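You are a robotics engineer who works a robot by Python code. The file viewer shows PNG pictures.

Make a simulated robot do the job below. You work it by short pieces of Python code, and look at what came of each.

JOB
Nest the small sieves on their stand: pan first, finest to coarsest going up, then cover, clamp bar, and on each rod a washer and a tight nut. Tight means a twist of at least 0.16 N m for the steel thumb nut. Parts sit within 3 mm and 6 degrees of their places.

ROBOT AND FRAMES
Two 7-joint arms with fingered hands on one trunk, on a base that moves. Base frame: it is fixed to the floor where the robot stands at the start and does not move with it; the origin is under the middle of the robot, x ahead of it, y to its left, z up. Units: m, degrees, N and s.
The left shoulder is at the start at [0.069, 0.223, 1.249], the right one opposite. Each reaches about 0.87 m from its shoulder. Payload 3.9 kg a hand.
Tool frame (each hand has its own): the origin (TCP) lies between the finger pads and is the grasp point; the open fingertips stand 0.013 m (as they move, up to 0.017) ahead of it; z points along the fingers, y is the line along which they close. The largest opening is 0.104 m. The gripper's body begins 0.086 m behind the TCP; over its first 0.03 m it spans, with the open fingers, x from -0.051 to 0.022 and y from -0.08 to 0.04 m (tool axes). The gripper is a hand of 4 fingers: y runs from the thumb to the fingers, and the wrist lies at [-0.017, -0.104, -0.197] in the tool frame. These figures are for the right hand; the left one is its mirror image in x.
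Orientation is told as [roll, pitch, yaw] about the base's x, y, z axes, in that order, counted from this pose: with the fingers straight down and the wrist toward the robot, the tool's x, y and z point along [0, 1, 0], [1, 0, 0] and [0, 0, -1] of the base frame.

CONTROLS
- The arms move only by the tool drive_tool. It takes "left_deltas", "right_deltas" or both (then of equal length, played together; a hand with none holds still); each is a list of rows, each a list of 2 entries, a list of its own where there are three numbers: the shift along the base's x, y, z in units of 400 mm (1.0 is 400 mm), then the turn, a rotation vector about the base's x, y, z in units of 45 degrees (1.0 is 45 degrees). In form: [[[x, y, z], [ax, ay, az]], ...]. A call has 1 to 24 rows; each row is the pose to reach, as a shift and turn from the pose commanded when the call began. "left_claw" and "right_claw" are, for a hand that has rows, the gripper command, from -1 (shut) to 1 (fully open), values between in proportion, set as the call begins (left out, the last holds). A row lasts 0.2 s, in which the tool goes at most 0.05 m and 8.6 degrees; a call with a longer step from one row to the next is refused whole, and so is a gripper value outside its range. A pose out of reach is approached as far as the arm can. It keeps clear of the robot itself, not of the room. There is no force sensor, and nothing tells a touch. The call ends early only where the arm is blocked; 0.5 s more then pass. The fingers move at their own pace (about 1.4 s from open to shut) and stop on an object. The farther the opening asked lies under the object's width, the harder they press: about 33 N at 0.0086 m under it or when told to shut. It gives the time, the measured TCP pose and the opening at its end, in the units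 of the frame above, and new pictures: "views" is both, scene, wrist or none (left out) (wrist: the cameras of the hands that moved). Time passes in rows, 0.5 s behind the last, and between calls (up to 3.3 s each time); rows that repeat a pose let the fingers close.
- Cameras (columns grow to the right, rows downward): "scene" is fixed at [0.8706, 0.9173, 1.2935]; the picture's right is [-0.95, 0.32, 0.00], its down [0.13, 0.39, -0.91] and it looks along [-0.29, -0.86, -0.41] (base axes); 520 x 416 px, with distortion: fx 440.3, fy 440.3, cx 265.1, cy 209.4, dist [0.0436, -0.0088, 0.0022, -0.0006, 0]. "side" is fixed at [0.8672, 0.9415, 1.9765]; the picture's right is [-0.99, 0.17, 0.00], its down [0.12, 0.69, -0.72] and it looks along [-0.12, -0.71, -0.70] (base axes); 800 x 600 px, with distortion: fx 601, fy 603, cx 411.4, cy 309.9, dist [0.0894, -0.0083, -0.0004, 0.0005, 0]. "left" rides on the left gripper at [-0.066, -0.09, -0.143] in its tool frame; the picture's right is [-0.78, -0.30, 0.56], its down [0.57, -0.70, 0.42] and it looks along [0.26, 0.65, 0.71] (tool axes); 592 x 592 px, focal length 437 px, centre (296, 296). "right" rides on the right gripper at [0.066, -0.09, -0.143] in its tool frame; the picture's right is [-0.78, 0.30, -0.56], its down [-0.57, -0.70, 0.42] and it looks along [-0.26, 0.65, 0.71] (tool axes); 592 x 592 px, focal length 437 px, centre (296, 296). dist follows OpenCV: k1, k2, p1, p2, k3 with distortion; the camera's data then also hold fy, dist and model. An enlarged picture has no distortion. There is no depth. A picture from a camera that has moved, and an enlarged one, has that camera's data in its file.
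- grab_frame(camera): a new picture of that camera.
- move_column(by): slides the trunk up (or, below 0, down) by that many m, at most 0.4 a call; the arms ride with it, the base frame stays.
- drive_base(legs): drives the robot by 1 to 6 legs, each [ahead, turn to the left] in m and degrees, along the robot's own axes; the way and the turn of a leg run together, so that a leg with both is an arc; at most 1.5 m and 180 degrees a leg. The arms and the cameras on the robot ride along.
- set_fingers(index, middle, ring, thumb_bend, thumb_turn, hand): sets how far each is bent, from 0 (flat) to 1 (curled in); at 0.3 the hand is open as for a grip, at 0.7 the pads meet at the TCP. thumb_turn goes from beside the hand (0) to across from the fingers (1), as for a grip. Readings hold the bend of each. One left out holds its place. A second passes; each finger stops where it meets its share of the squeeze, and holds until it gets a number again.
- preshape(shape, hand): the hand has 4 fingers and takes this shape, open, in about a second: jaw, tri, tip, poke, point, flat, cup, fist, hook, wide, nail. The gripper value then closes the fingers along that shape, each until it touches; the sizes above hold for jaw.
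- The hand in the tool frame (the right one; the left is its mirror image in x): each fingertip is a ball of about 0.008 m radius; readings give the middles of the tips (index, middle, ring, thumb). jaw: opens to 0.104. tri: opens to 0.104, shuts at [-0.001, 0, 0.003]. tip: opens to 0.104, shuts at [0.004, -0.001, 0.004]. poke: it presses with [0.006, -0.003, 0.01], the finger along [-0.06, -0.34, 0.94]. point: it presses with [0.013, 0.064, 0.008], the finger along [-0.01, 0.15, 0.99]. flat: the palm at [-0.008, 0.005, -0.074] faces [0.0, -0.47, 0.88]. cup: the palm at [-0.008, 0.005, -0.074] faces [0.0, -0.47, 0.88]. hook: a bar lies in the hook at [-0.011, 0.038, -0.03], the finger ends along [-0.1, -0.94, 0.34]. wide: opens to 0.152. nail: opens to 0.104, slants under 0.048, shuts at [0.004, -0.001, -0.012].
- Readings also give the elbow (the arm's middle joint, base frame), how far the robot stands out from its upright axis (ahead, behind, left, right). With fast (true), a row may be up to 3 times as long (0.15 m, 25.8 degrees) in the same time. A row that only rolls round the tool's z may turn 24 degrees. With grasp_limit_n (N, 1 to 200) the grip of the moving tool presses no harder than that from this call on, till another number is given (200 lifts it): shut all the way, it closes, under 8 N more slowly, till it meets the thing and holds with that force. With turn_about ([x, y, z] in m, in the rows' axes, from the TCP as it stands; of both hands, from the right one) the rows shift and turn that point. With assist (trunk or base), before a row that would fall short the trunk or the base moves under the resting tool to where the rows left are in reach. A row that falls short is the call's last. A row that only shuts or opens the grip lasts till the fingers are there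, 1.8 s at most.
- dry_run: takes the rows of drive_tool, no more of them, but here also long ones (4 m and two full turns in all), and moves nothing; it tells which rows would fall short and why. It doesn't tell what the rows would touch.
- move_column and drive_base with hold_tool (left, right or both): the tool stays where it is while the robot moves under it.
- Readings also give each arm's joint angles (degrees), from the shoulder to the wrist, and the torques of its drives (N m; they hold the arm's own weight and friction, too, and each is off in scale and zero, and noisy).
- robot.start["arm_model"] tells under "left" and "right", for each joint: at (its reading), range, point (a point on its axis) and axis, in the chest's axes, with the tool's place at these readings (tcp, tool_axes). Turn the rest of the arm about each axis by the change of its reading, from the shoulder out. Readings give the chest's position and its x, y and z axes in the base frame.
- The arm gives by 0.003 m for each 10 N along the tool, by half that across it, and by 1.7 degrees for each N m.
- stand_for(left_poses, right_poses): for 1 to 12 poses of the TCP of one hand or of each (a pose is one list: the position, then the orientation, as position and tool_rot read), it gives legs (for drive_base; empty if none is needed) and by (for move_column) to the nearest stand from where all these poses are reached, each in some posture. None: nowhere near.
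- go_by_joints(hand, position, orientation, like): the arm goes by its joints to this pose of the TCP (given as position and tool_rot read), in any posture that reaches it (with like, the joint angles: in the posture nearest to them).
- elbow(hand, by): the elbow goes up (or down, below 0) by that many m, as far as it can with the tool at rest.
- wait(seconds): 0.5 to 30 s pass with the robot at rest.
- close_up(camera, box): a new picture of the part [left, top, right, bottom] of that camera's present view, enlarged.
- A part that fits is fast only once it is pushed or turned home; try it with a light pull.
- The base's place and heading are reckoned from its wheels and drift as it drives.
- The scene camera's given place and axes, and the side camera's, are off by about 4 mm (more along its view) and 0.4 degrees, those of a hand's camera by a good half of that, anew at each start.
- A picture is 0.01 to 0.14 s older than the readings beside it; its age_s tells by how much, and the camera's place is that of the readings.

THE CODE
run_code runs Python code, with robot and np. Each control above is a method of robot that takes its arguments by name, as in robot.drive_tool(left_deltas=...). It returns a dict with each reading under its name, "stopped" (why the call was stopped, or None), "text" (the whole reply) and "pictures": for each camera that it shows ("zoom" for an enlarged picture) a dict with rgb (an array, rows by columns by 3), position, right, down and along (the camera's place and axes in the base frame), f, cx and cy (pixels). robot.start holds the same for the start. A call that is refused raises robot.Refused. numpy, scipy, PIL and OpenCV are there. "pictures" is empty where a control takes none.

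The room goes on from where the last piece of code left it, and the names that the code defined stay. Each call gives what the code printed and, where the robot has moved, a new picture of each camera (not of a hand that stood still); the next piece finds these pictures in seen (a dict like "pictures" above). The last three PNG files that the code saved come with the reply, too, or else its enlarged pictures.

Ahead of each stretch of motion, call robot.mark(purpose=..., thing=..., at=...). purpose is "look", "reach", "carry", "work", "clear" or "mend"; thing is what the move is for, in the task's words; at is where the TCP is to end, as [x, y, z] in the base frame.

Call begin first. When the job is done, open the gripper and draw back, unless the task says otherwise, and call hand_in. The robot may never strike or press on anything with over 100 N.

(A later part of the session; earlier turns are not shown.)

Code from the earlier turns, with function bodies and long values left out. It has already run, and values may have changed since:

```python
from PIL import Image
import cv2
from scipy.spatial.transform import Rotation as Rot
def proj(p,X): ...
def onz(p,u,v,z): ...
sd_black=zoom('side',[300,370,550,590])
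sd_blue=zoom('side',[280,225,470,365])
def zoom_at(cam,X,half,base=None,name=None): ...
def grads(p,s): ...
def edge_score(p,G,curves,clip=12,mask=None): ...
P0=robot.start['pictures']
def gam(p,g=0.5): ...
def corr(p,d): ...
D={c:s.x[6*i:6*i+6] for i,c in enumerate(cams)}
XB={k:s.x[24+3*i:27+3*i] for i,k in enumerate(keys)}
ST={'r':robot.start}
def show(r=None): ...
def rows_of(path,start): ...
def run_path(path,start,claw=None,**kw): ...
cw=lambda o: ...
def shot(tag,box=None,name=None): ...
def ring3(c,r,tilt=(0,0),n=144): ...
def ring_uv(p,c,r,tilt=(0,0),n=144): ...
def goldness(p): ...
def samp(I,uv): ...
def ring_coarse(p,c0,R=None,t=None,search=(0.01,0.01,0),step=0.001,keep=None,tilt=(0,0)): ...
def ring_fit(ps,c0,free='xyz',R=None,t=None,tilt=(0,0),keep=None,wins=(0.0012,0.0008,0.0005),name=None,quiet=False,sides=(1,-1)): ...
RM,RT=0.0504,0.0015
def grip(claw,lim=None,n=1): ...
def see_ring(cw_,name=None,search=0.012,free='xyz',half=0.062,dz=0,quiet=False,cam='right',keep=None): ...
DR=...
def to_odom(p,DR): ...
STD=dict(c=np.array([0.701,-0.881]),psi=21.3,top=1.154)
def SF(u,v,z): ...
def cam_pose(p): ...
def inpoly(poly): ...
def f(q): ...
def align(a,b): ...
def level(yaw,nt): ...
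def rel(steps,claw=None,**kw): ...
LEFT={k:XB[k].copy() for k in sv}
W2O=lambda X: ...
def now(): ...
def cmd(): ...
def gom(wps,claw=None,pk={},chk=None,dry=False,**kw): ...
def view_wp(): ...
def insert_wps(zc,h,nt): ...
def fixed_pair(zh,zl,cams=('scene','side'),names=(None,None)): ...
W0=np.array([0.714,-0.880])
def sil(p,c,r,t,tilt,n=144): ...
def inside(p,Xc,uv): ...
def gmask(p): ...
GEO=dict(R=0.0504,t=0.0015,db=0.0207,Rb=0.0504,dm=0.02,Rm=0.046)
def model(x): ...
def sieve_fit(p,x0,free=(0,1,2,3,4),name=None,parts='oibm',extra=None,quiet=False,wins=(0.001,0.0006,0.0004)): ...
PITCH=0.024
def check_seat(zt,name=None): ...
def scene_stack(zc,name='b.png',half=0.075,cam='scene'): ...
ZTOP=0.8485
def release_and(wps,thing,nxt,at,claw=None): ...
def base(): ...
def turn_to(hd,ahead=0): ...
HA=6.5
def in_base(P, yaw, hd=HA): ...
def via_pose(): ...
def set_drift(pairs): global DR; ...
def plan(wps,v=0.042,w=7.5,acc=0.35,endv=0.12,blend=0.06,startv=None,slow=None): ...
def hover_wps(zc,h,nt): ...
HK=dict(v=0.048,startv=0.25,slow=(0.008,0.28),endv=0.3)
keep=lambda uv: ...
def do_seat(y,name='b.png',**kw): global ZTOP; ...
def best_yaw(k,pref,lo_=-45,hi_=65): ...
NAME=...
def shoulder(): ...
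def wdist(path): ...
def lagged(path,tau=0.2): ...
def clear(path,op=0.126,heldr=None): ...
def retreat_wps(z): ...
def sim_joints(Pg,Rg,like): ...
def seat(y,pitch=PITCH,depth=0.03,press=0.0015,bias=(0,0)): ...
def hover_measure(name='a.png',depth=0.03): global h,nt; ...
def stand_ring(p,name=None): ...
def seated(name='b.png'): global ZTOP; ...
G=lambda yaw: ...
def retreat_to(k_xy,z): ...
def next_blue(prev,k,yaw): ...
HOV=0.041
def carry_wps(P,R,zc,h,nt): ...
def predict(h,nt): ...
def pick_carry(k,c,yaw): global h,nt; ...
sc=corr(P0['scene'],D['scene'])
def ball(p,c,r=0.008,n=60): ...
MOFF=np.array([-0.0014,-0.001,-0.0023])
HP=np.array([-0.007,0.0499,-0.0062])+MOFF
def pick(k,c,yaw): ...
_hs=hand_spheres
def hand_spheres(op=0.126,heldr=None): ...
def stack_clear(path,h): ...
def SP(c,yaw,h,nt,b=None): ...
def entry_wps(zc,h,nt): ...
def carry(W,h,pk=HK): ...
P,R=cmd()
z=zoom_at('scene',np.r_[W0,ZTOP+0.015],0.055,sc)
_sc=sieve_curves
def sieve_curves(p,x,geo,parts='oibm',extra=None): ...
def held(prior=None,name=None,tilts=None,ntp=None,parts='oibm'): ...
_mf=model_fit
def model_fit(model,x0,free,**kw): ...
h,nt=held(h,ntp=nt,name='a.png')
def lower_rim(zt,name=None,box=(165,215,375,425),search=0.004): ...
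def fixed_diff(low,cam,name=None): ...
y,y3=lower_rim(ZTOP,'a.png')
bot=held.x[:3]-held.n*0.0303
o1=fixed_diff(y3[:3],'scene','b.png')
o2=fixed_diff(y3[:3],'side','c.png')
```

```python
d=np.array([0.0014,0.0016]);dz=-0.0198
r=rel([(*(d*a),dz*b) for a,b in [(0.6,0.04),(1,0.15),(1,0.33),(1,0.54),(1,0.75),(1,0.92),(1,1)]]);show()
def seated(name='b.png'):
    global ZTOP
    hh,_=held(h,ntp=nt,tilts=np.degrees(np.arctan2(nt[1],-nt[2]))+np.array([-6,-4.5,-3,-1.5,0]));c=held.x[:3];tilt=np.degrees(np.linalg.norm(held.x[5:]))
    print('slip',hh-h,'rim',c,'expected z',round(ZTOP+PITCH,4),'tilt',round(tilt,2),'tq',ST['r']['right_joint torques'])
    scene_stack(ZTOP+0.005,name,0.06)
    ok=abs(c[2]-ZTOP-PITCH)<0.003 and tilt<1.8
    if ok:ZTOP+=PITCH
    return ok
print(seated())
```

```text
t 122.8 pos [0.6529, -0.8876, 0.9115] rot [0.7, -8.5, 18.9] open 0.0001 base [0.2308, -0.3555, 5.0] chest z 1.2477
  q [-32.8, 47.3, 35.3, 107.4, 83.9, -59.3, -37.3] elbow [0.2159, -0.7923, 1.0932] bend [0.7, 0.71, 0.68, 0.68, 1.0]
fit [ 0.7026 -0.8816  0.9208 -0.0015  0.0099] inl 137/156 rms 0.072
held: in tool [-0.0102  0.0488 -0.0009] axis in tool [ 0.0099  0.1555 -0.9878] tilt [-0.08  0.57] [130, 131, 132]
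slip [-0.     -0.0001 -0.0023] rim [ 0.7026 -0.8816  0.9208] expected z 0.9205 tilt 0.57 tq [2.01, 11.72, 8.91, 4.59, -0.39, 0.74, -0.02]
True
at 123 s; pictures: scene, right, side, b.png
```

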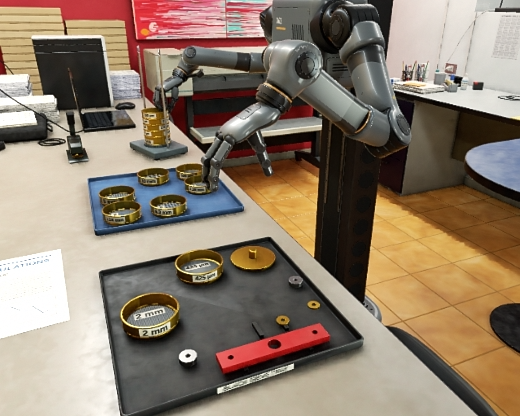

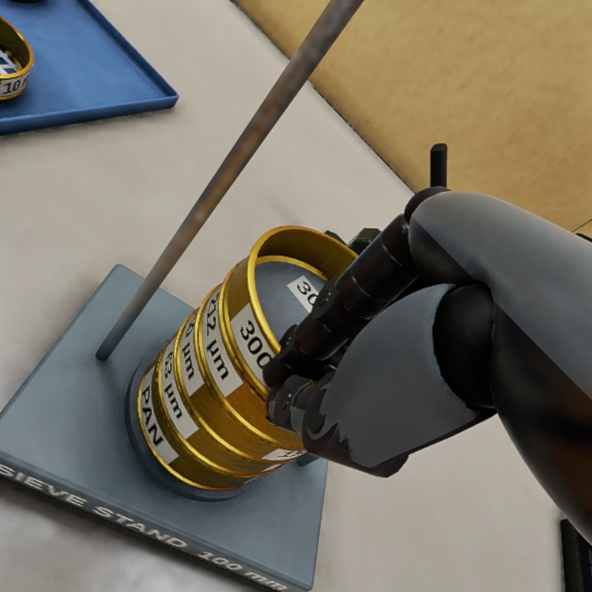

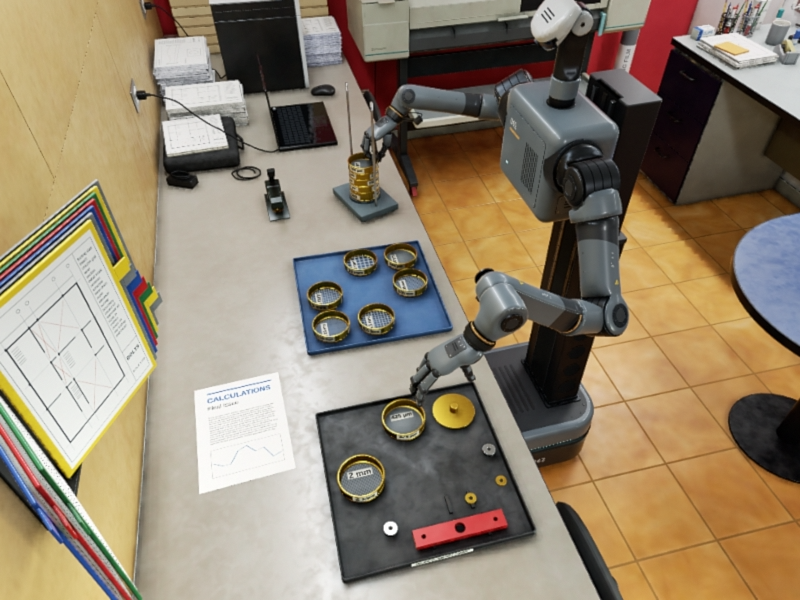

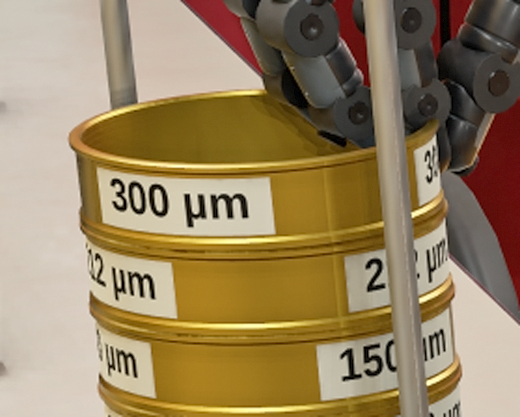

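```python
TB=np.array([onz(corr(sd_black,D['side']),*uv,0.767)[:2] for uv in [(97,122),(535,35),(706,440),(175,575)]])
TL=np.array([onz(corr(sd_blue,D['side']),*uv,0.767)[:2] for uv in [(55,147),(580,72),(724,436),(115,541)]]);print(TB,TL)
a=np.radians(10);NG=np.array([0,np.sin(a),-np.cos(a)]);HP=np.array([-0.009,0.0492,0.0002]);OP2=0.034
G=lambda yaw:level(yaw,NG)
def thumb_clear(k,yaw):
    R=G(yaw);c=W2O(LEFT[k]);t=(c+R@(np.array([0,-0.028,0.003])+MOFF-HP))[:2];t2=(c+R@(np.array([0,-0.033,-0.012])+MOFF-HP))[:2]
    d=[min(np.linalg.norm(q-W2O(v)[:2]) for q in(t,t2))-0.052-0.011 for kk,v in LEFT.items() if kk!=k]+[np.linalg.norm(t-W2O(XB['knob'])[:2])-0.052-0.011]
    for T in (TB,TL):d.append(abs(cv2.pointPolygonTest(np.array([W2O(np.r_[q,0])[:2] for q in T],np.float32),tuple(map(float,t)),True))-0.008)
    return min(d)
def best_yaw(k,pref,lo_=-30,hi_=100):
    ys=np.arange(lo_,hi_+1,1.0);cl=np.array([thumb_clear(k,y) for y in ys]);sc_=np.minimum(cl,0.011)*1000-0.06*np.abs(ys-pref)
    i=np.argmax(sc_);print(k,'yaw',ys[i],'thumb clear',round(cl[i],4));return float(ys[i])
for k,pf in (('425',65),('600',30),('1.18',35),('2',65),('3.35',35),('5',30),('6.3',40),('10',30)):best_yaw(k,pf)
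def retreat_wps(P,R):
    z=P[2];ps=STD['psi']
    return [(P+[0,0,0.036],R,0.014),(SF(-0.125,0.0,z+0.04),G(ps),0.05),(SF(-0.13,0.13,max(0.45*z+0.47,0.865)),G(38),0.07)]
def release_and(wps,thing,nxt,at,op=None):
    op=op or OP2;st=cmd();path=plan([st]+wps,startv=0.25,v=0.046)
    if clear([st]+path,op,None)<0.012:raise Exception('rod')
    idx=np.unique(np.linspace(0,len(path)-1,min(24,len(path))).round().astype(int))
    t=robot.dry_run(right_deltas=rows_of([path[i] for i in idx],st))['text']
    if not t.startswith('every row is in reach'):raise Exception(t)
    robot.mark(purpose='clear',thing=thing,at=list(map(float,wps[1][0])))
    r=grip(cw(op));print('opened',r['right_opening'])
    robot.mark(purpose='reach',thing=nxt,at=list(map(float,at)))
    return run_path(path,st)
VIA=np.array([0.70,-0.575,0.865])
def next_black(prev,k,yaw,hd):
    c=W2O(XB[k])-[0,0.007,0.002];g=c-G(yaw)@HP
    release_and(retreat_wps(*cmd())+[((0.635,-0.68,0.865),G(30),0.08),(VIA,G(max(yaw-(hd-HA),5)))],NAME[prev]+' sieve',NAME[k]+' sieve',g);show()
    turn_to(hd)
    gom([(g+[-0.02,-0.04,0.068],G(yaw),0.04),(g+[0,0,0.045],G(yaw))],pk=dict(v=0.046));show()
    return see_sieve(c,0.014)
def see_sieve(c,search=0.008):
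    x=see_ring(c,search=search,dz=0.002,quiet=True);x=sieve_fit(see_ring.p,np.r_[x[:3],0,0],free=(0,1,2),name='a.png');print(x[:3]-c);return x[:3]
yaw=best_yaw('425',65);c=next_black('300','425',yaw,62)
scene_stack(ZTOP-0.03,'b.png',0.09,'side')
```

```text
[[ 0.9417  0.0247]
 [ 0.5386 -0.0043]
 [ 0.5076  0.3981]
 [ 0.911   0.4297]] [[ 0.9776 -0.5911]
 [ 0.5716 -0.6141]
 [ 0.5486 -0.207 ]
 [ 0.9531 -0.1821]]
425 yaw 56.0 thumb clear 0.0114
600 yaw 51.0 thumb clear 0.0117
1.18 yaw 41.0 thumb clear 0.0113
2 yaw 65.0 thumb clear 0.0365
3.35 yaw 51.0 thumb clear 0.0116
5 yaw 30.0 thumb clear 0.0464
6.3 yaw 40.0 thumb clear 0.0363
10 yaw 41.0 thumb clear 0.0112
425 yaw 56.0 thumb clear 0.0114
rod clearance 0.0365 lagged 0.0365 min wrist dist 0.32
opened 0.036
t 127.8 pos [0.6994, -0.5744, 0.8632] rot [0.2, -9.8, 4.6] open 0.0362 base [0.2308, -0.3555, 5.0] chest z 1.2474
  q [-24.0, 13.6, -11.4, 129.6, -0.5, -57.9, 13.5] elbow [0.2243, -0.6362, 0.9754] bend [0.57, 0.57, 0.57, 0.55, 1.0]
t 132.6 pos [0.7073, 0.0375, 0.8263] rot [-0.2, -10.2, 56.1] open 0.0362 base [0.2274, -0.3537, 62.5] chest z 1.2473
  q [-2.3, 13.2, -15.0, 103.4, -8.5, -54.7, 28.5] elbow [0.5196, -0.4063, 0.964] bend [0.57, 0.57, 0.57, 0.55, 1.0]
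fit [0.7379 0.0793 0.7869 0.     0.    ] inl 208/225 rms 0.082
[-0.0041  0.005  -0.0006]
at 133 s; pictures: scene, right, left, side, a.png, b.png
```

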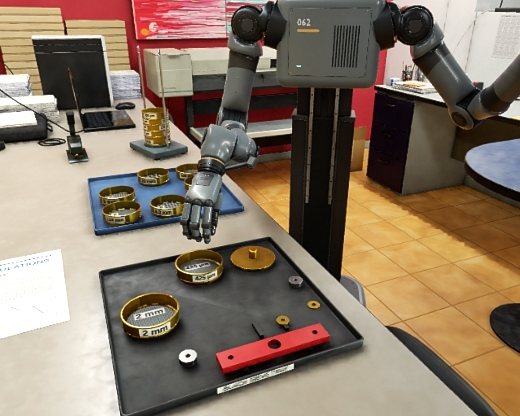

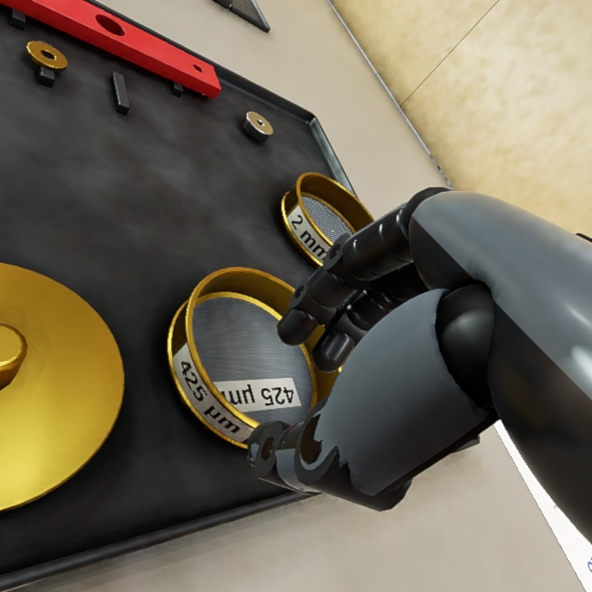

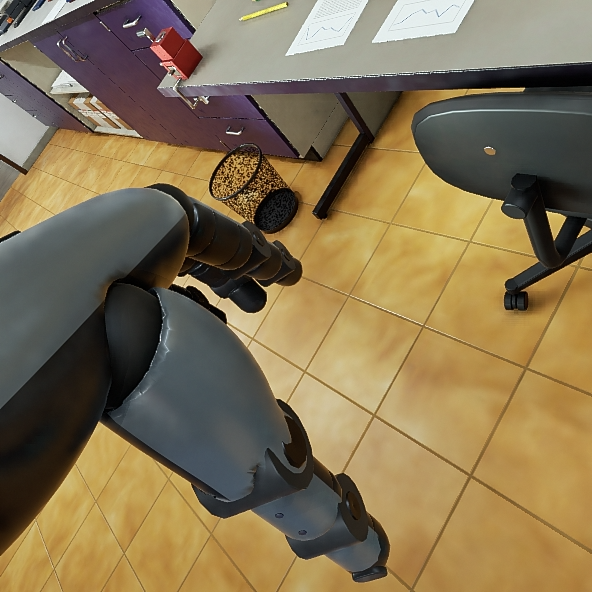

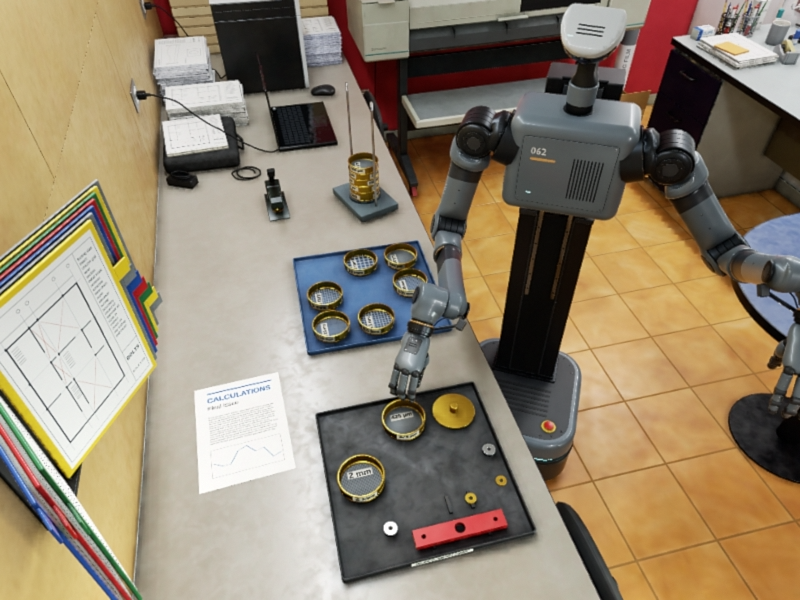

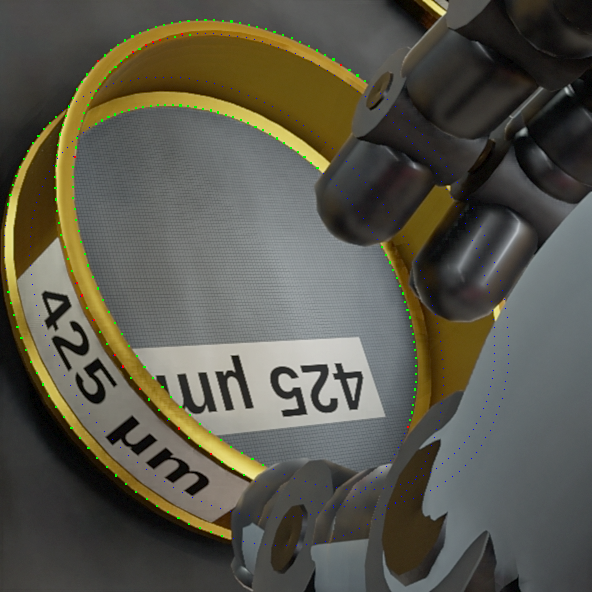

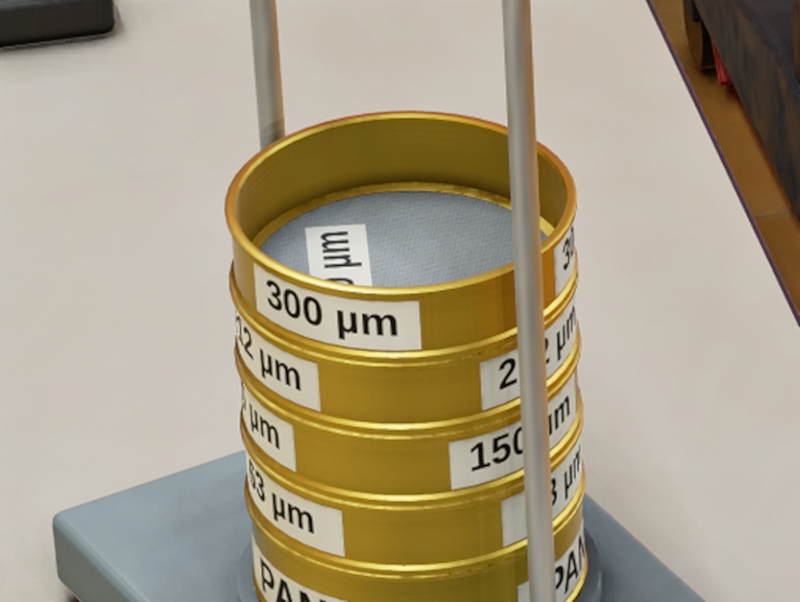

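```python
def pick(k,c,yaw):
    off=0.5*(cmd()[0]-now()[0]);off[2]*=0.5
    g=c-G(yaw)@HP+[0,0,-0.0008]+off
    gom([(g+[0,0,0.026],G(yaw),0.008),(g,G(yaw))],pk=dict(v=0.02))
    r=grip(-1,30,n=1);print('grip',r['right_opening'],r['right_bend'],r['right_fingertips'])
    LEFT.pop(k,None);h,nt=held(HP,ntp=NG,tilts=(7,8.5,10,11.5))
    assert np.linalg.norm(h-HP)<0.006 and r['right_opening']<0.004
    robot.mark(purpose='carry',thing=NAME[k]+' sieve',at=list(map(float,SF(-0.05,0,ZTOP+0.015))))
    return h,nt
def in_base(P,R,hd=HA):
    b=base();Rz=Rot.from_euler('z',b[2]-hd,degrees=True).as_matrix();B=np.r_[b[:2],0]
    return (Rz@(np.array(P)-B)+B,Rz@R)
def back_to_stand(k):
    global h,nt
    P,R=cmd();gom([(P+[0,0,0.068],R,0.03),in_base(VIA,G(10))],pk=dict(startv=0.2,v=0.046))
    h,nt=held(h,ntp=nt)
    turn_to(HA);show();h,nt=held(h,ntp=nt,name='a.png')
h,nt=pick('425',c,yaw);back_to_stand('425')
```

```text
grip 0.005 [0.7, 0.71, 0.68, 0.65, 1.0] [[0.0079, 0.0087, 0.0038], [-0.011, 0.004, 0.0036], [-0.0305, 0.0101, 0.0003], [-0.0002, -0.0148, 0.0029]]
fit [ 0.7409  0.0749  0.7859 -0.0001  0.0025] inl 157/178 rms 0.075
held: in tool [-0.012   0.0472 -0.0003] axis in tool [-0.001   0.1746 -0.9846] tilt [-0.01  0.14] [152, 150, 150]
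Traceback (most recent call last):
  File "code69", line 19, in <module>
    h,nt=pick('425',c,yaw);back_to_stand('425')
         ~~~~^^^^^^^^^^^^^
  File "code69", line 8, in pick
    assert np.linalg.norm(h-HP)<0.006 and r['right_opening']<0.004
           ^^^^^^^^^^^^^^^^^^^^^^^^^^^^^^^^^^^^^^^^^^^^^^^^^^^^^^^
AssertionError
at 136 s; pictures: scene, right, side, 413_zoom.png
```

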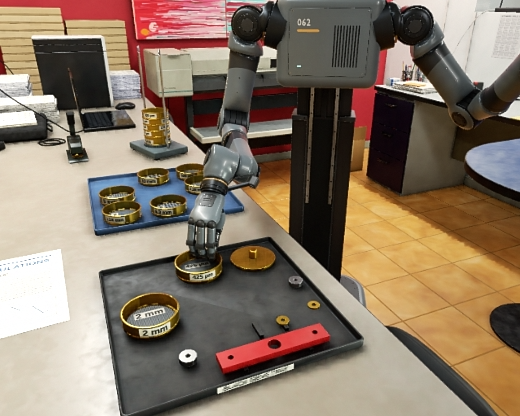

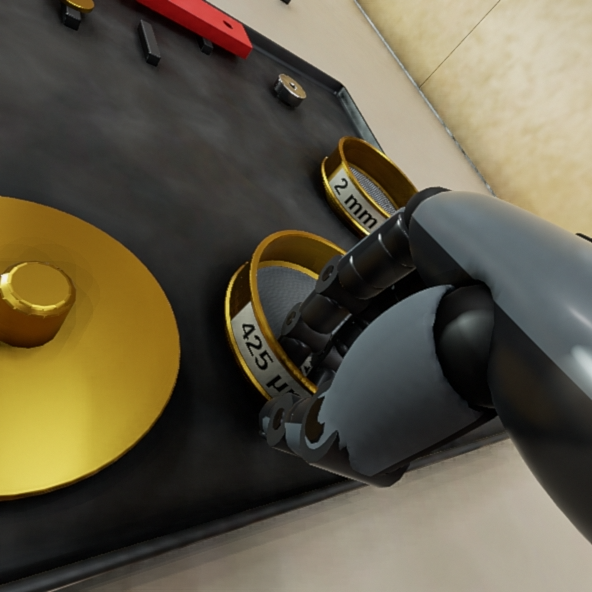

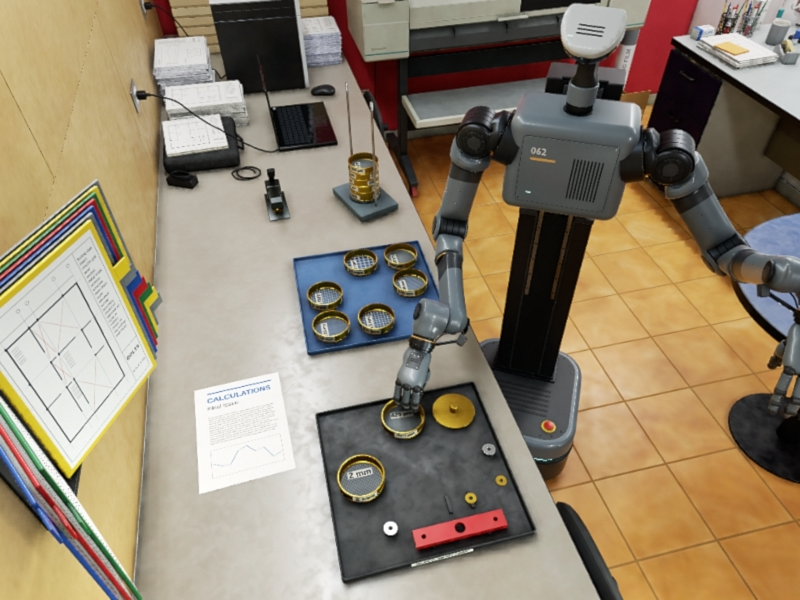

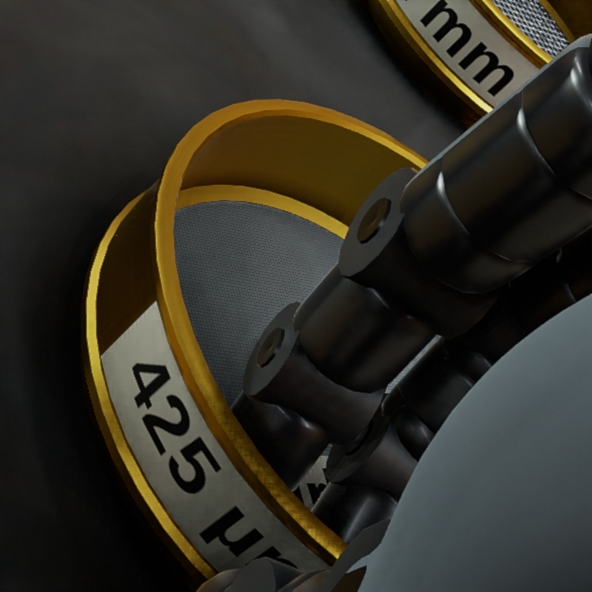

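```python
r=grip(-1,30,n=1);print('grip',r['clock'],r['right_opening'],r['right_bend'],r['right_fingertips'])
h,nt=held(HP,ntp=NG,tilts=(7,8.5,10,11.5))
if r['right_opening']<0.004:
    robot.mark(purpose='carry',thing='425 µm sieve',at=list(map(float,SF(-0.05,0,ZTOP+0.015))))
    back_to_stand('425');print(ST['r']['right_opening'],ST['r']['right_fingertips'])
```

```text
grip 136.7 0.0016 [0.71, 0.71, 0.7, 0.66, 1.0] [[0.0072, 0.0057, 0.0035], [-0.0111, 0.0027, 0.0041], [-0.0298, 0.0084, 0.0003], [-0.0003, -0.012, 0.0024]]
fit [ 0.7404  0.0748  0.7866 -0.0041  0.0072] inl 155/176 rms 0.083
held: in tool [-0.0117  0.0471 -0.0016] axis in tool [-0.0029  0.1797 -0.9837] tilt [-0.24  0.41] [148, 146, 150]
fit [ 0.7058 -0.049   0.8722 -0.0404  0.0251] inl 144/165 rms 0.075
held: in tool [-0.014   0.0476  0.0007] axis in tool [-0.0087  0.217  -0.9761] tilt [-2.32  1.44] [139, 137, 98]
t 142.0 pos [0.6948, -0.5801, 0.8658] rot [0.0, -9.9, 8.9] open 0.0 base [0.2316, -0.3536, 5.5] chest z 1.2475
  q [-25.7, 26.3, -12.2, 131.0, 5.4, -53.8, 19.3] elbow [0.2227, -0.6975, 1.003] bend [0.71, 0.71, 0.7, 0.67, 1.0]
fit [ 0.7451 -0.5868  0.8721  0.004   0.0467] inl 139/161 rms 0.072
held: in tool [-0.0144  0.0481  0.0015] axis in tool [-0.0115  0.2151 -0.9765] tilt [0.23 2.67] [132, 135, 133]
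0.0 [[0.0072, 0.0057, 0.0035], [-0.0107, 0.0016, 0.0036], [-0.0303, 0.0071, -0.0014], [-0.0003, -0.0099, 0.0012]]
at 142 s; pictures: scene, right, left, side, a.png
```

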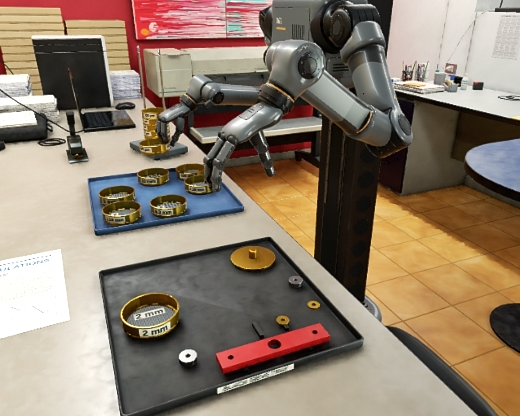

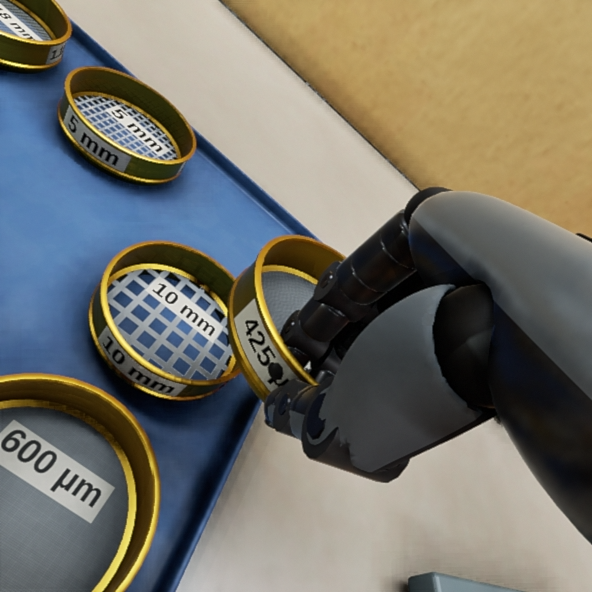

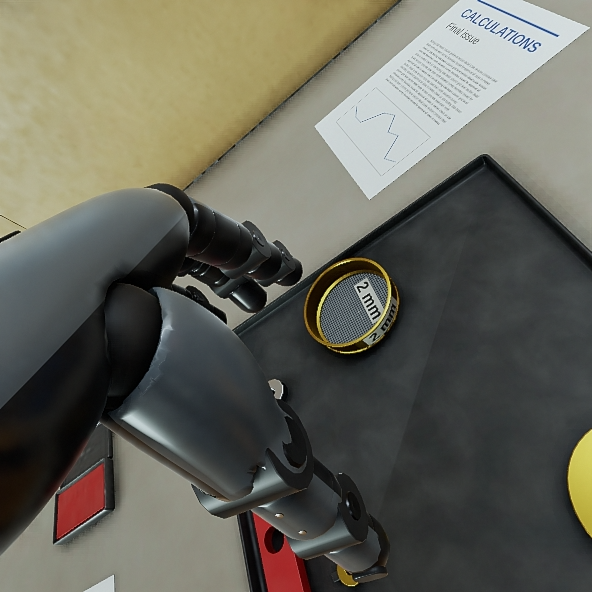

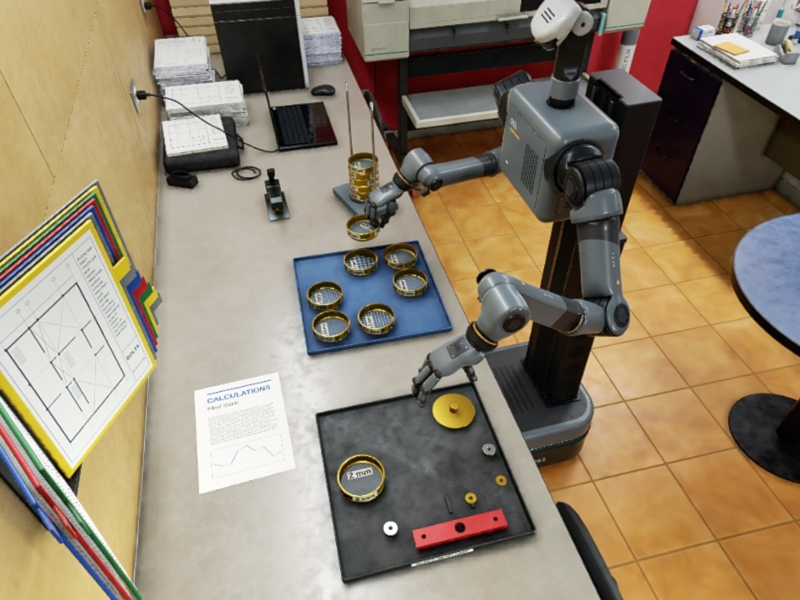

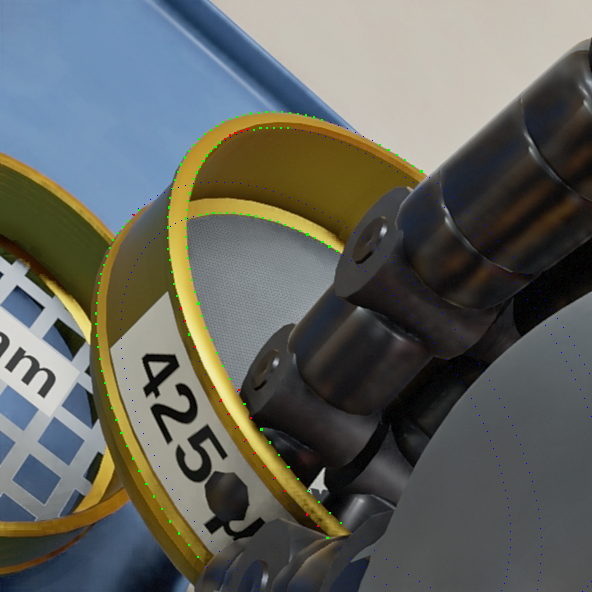

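```python
def refresh(keys):
    pairs=[]
    for k in keys:
        x=see_ring(W2O(XB[k])-[0,0,0.002],search=0.008,free='xy',quiet=True)
        if ring_fit.inl>60:pairs.append((XB[k],x[:3]))
    th=np.arctan2(DR[0][1,0],DR[0][0,0]);off=np.mean([b[:2]-W2O(a)[:2] for a,b in pairs],0);print('offset',off,len(pairs))
    return pairs,off
pairs,off=refresh(('10','5','600'));set_drift(pairs)
STD['c']=STD['c']+[0.0012,0.0005]
def less(nt,deg):
    return Rot.from_rotvec([-np.radians(deg),0,0]).apply(nt)
print(nt,less(nt,1.5))
def hover_measure(name='a.png',cams=('scene','side')):
    global h,nt
    h,nt=held(h,ntp=nt,parts='oibms');y,y3=lower_rim(ZTOP,name);n_=ring_fit.inl;bot=held.x[:3]-held.n*0.0303
    low=0.5*(y[:3]+y3[:3]);d=low-bot
    ex=[fixed_diff(low,cam,'b.png' if cam=='scene' else None) for cam in cams]
    lat=np.mean([e[2][0] for e in ex]);ray_=held.x[:3]-held.p['position'];ray_/=np.linalg.norm(ray_)
    d2=d+ray_*np.clip(lat/(ray_@ex[0][0]),-0.003,0.003)*0.8
    tl=np.degrees(held.x[5:]);print('hand cam',d,'with fixed',d2,'tilt',tl.round(2))
    hover_measure.d=d2;return d2,n_>40 and abs(ex[0][2][0]-ex[-1][2][0])<0.001
def to_hover(first=[]):
    nl=less(nt,1.0);W=first+entry_wps(ZTOP+HOV,h,nl);carry(W,h);return hover_measure()
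d,ok=to_hover([SP((0.665,-0.65,0.88),28,h,nt,0.08)]);print(ok)
```

```text
offset [0.0004 0.0027] 3
drift -1.51 [0.0059 0.0169 0.    ] stand [ 0.7001 -0.8784] res [array([-0.0005, -0.0007]), array([0.0012, 0.0011]), array([-0.0007, -0.0003])]
[-0.0115  0.2151 -0.9765] [-0.0115  0.1894 -0.9818]
stack clearance 0.009
rod clearance 0.0137 lagged 0.0136 min wrist dist 0.31
t 146.0 pos [0.6531, -0.8795, 0.9548] rot [-0.7, -11.3, 18.5] open 0.0 base [0.2316, -0.3536, 5.5] chest z 1.2476
  q [-36.4, 46.0, 41.0, 113.9, 84.8, -59.5, -34.5] elbow [0.2036, -0.7895, 1.0973] bend [0.71, 0.71, 0.71, 0.67, 1.0]
fit [ 0.7015 -0.8785  0.9622 -0.0097  0.0218] inl 151/181 rms 0.077
held: in tool [-0.015   0.0474  0.0018] axis in tool [-0.0119  0.2197 -0.9755] tilt [-0.56  1.25] [147, 147, 148]
ring [ 0.7028 -0.8805  0.9193] R 0.05040 t 0.00143 tilt [0. 0.] inl 67/68 rms 0.083
scene common [-0.0082  0.0041] extra lower-held: lateral 0.0009 vertical -0.0008 inl 294
side common [-0.0079  0.0038] extra lower-held: lateral 0.0010 vertical -0.0009 inl 309
hand cam [ 0.0014 -0.0017 -0.012 ] with fixed [ 0.0021 -0.0018 -0.0125] tilt [-0.56  1.25]
True
at 146 s; pictures: scene, right, side, a.png, b.png
```

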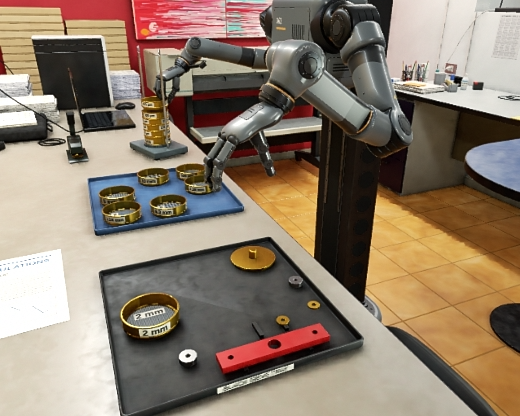

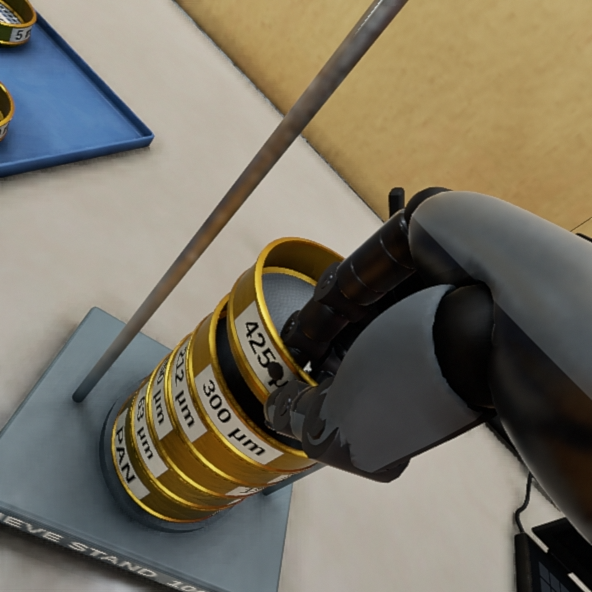

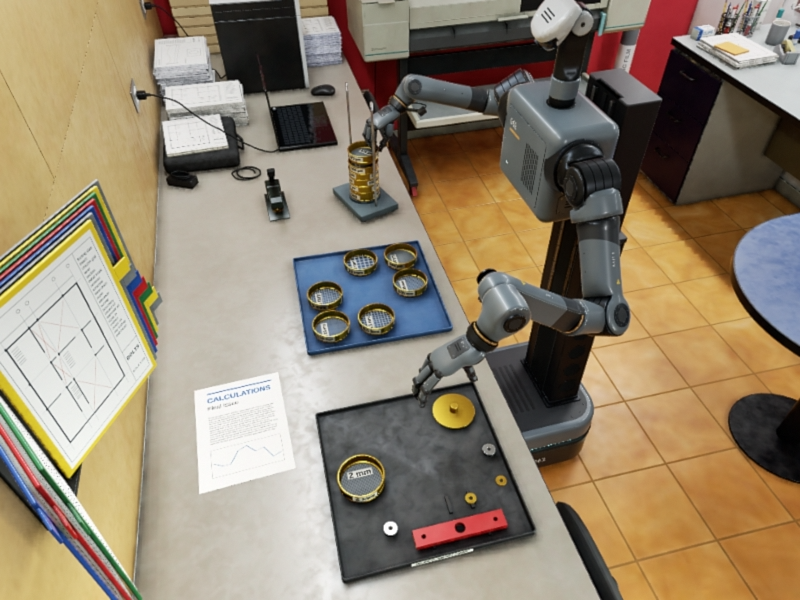

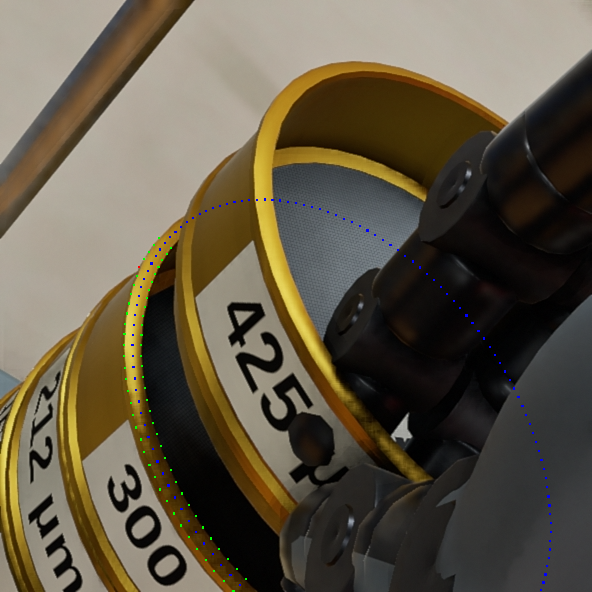

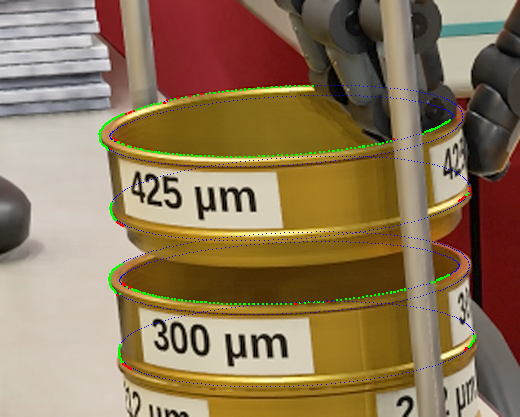

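```python
def hand_spheres(op=0.126,heldr=None):
    S=_hs(op,None)
    if op<0.07:S=np.vstack([S,[(x,0.04,-0.04,0.012) for x in (0.013,-0.011,-0.037)]])
    return np.vstack([S,[(*h,heldr)]]) if heldr else S
def insert(d,extra=0.0063):
    u=np.array([np.cos(np.radians(STD['psi']-3)),np.sin(np.radians(STD['psi']-3))]);lowfar=held.n[:2]@u
    dxy=d[:2]-u*0.0004;dz=d[2]-extra-0.05*max(lowfar,0)+0.0002
    assert np.linalg.norm(dxy)<0.0042 and -0.026<dz<-0.012,(dxy,dz)
    print('insert',dxy,dz)
    return rel([(*(dxy*a),dz*b) for a,b in [(0.6,0.04),(1,0.15),(1,0.33),(1,0.54),(1,0.75),(1,0.92),(1,1)]])
def next_blue(prev,k,yaw):
    c=W2O(XB[k])-[0,0,0.002];g=c-G(yaw)@HP;W=retreat_wps(*cmd())
    if g[1]>-0.52 or g[0]>0.72:W.append(((0.66,-0.61,0.855),G(48),0.1))
    release_and(W+[(g+[0,0,0.045],G(yaw))],NAME[prev]+' sieve',NAME[k]+' sieve',g);show()
    return see_sieve(c)
insert(d);ok=seated();print(ok)
if ok:
    yaw=best_yaw('600',40);c=next_blue('425','600',yaw)
```

```text
insert [ 0.0017 -0.002 ] -0.019756155133344954
fit [ 0.7032 -0.8803  0.9435  0.0014 -0.0057] inl 138/161 rms 0.072
held: in tool [-0.0151  0.0471  0.0003] axis in tool [-0.0127  0.1927 -0.9812] tilt [ 0.08 -0.33] [130, 131, 127]
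slip [-0.0001 -0.0004 -0.0015] rim [ 0.7032 -0.8803  0.9435] expected z 0.9445 tilt 0.34 tq [1.6, 12.09, 8.56, 4.51, -0.23, 0.73, -0.1]
True
600 yaw 51.0 thumb clear 0.0118
rod clearance 0.0378 lagged 0.0378 min wrist dist 0.34
opened 0.0354
t 152.5 pos [0.5975, -0.5635, 0.8214] rot [-0.1, -9.9, 51.0] open 0.0357 base [0.2316, -0.3536, 5.5] chest z 1.2464
  q [-37.0, 29.8, -0.7, 134.0, 56.9, -55.8, -43.5] elbow [0.1741, -0.7105, 1.0373] bend [0.57, 0.57, 0.57, 0.56, 1.0]
fit [ 0.6365 -0.5332  0.7884  0.      0.    ] inl 185/195 rms 0.070
[ 0.002  -0.0008  0.0008]
at 152 s; pictures: scene, right, side, b.png, a.png
```

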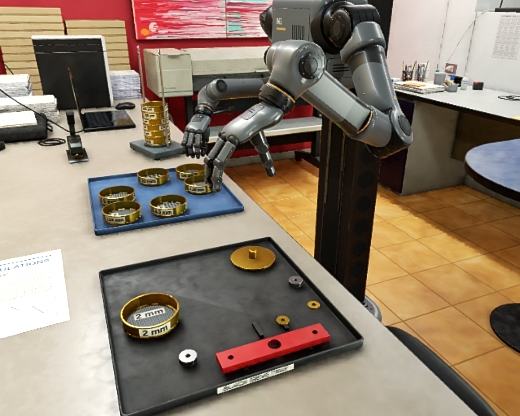

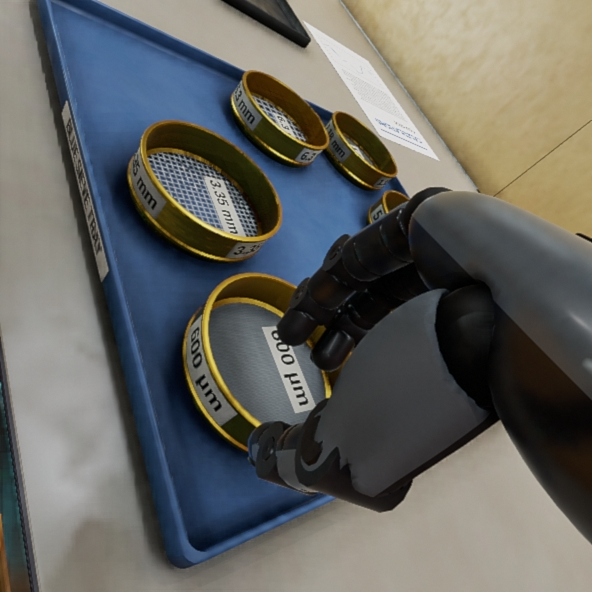

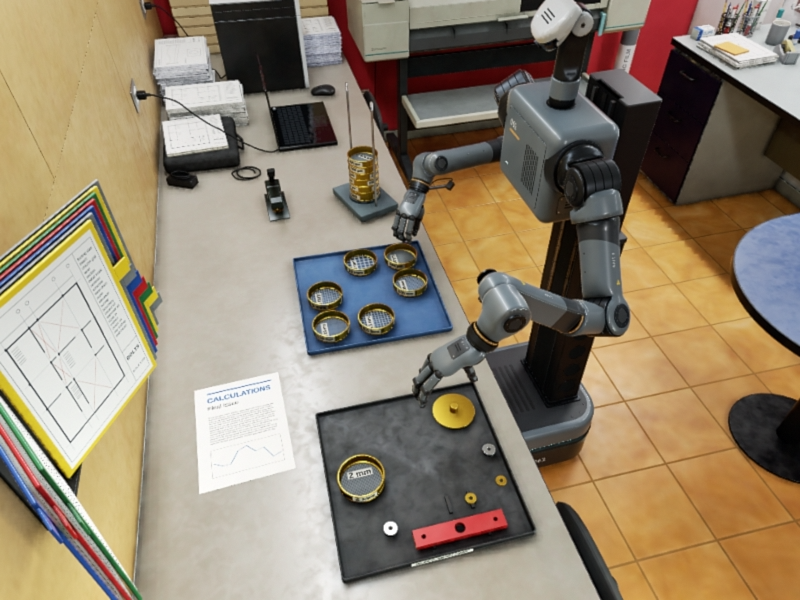

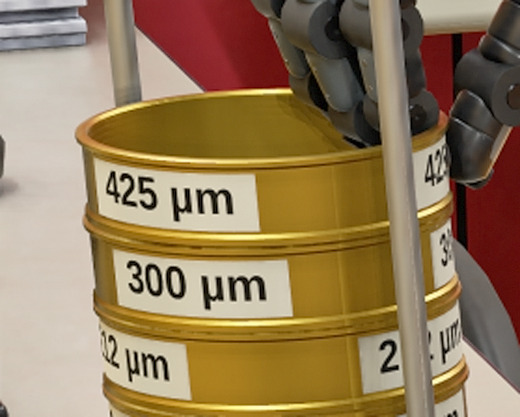

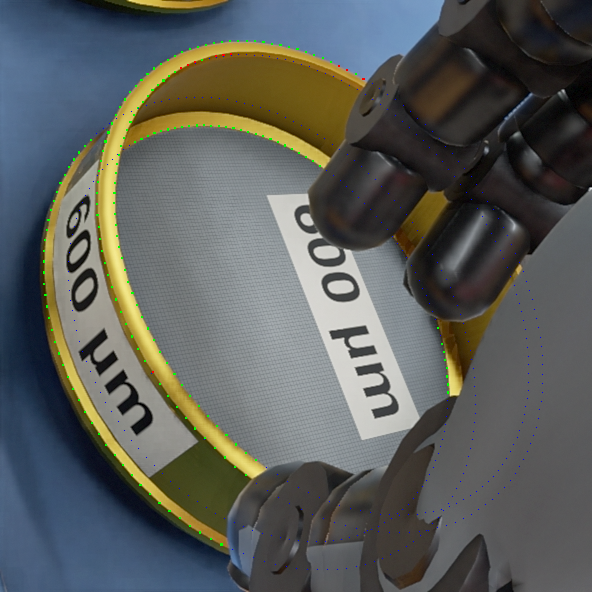

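```python
def pick(k,c,yaw):
    off=0.5*(cmd()[0]-now()[0]);off[2]*=0.5
    g=c-G(yaw)@HP+[0,0,-0.0008]+off
    gom([(g+[0,0,0.026],G(yaw),0.008),(g,G(yaw))],pk=dict(v=0.02))
    r=grip(-1,30,n=3);print('grip',r['right_opening'],r['right_bend'],r['right_fingertips'])
    LEFT.pop(k,None);h,nt=held(HP,ntp=NG,tilts=(7,8.5,10,11.5))
    assert np.linalg.norm(h-HP)<0.007 and r['right_opening']<0.004
    robot.mark(purpose='carry',thing=NAME[k]+' sieve',at=list(map(float,SF(-0.05,0,ZTOP+0.015))))
    return h,nt
def pick_carry(k,c,yaw):
    global h,nt
    h,nt=pick(k,c,yaw);h=h+[-0.0015,0.0005,0.002];nt=less(nt,-2)
    P,R=cmd();W=[(P+[0,0,0.066],R,0.025)]
    if P[1]>-0.52 or P[0]>0.72:W.append(SP((0.685,-0.60,0.875),44,h,nt,0.1))
    return to_hover(W)
STD['c']=np.array([0.7028,-0.8802])
d,ok=pick_carry('600',c,yaw);print(ok)
```

```text
grip 0.0001 [0.7, 0.71, 0.68, 0.68, 1.0] [[0.0067, 0.0059, 0.0041], [-0.0114, 0.0041, 0.0045], [-0.0304, 0.0114, -0.0002], [0.0005, -0.01, 0.0021]]
fit [ 0.6375 -0.5331  0.7865  0.004   0.005 ] inl 150/174 rms 0.074
held: in tool [-0.0107  0.0486  0.0019] axis in tool [-0.0084  0.1716 -0.9851] tilt [0.23 0.28] [144, 147, 147]
stack clearance 0.0083
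rod clearance 0.021 lagged 0.021 min wrist dist 0.32
t 160.5 pos [0.6543, -0.8841, 0.9808] rot [-0.3, -10.9, 18.3] open 0.0001 base [0.2316, -0.3536, 5.5] chest z 1.2471
  q [-35.5, 47.9, 44.1, 113.9, 85.9, -63.1, -32.0] elbow [0.2105, -0.7964, 1.1003] bend [0.7, 0.71, 0.69, 0.68, 1.0]
fit [ 0.7055 -0.8822  0.9854  0.0033  0.027 ] inl 169/190 rms 0.075
held: in tool [-0.0121  0.0485  0.0044] axis in tool [-0.0159  0.2131 -0.9769] tilt [0.19 1.54] [162, 161, 161]
ring [ 0.7027 -0.8813  0.9443] R 0.05040 t 0.00143 tilt [0. 0.] inl 78/78 rms 0.076
scene common [-0.0055  0.0038] extra lower-held: lateral -0.0021 vertical -0.0014 inl 217
side common [-0.009   0.0042] extra lower-held: lateral 0.0017 vertical -0.0018 inl 266
hand cam [-0.0021  0.0008 -0.0107] with fixed [-0.0022  0.0008 -0.0106] tilt [0.19 1.54]
False
at 160 s; pictures: scene, right, side, a.png, b.png
```

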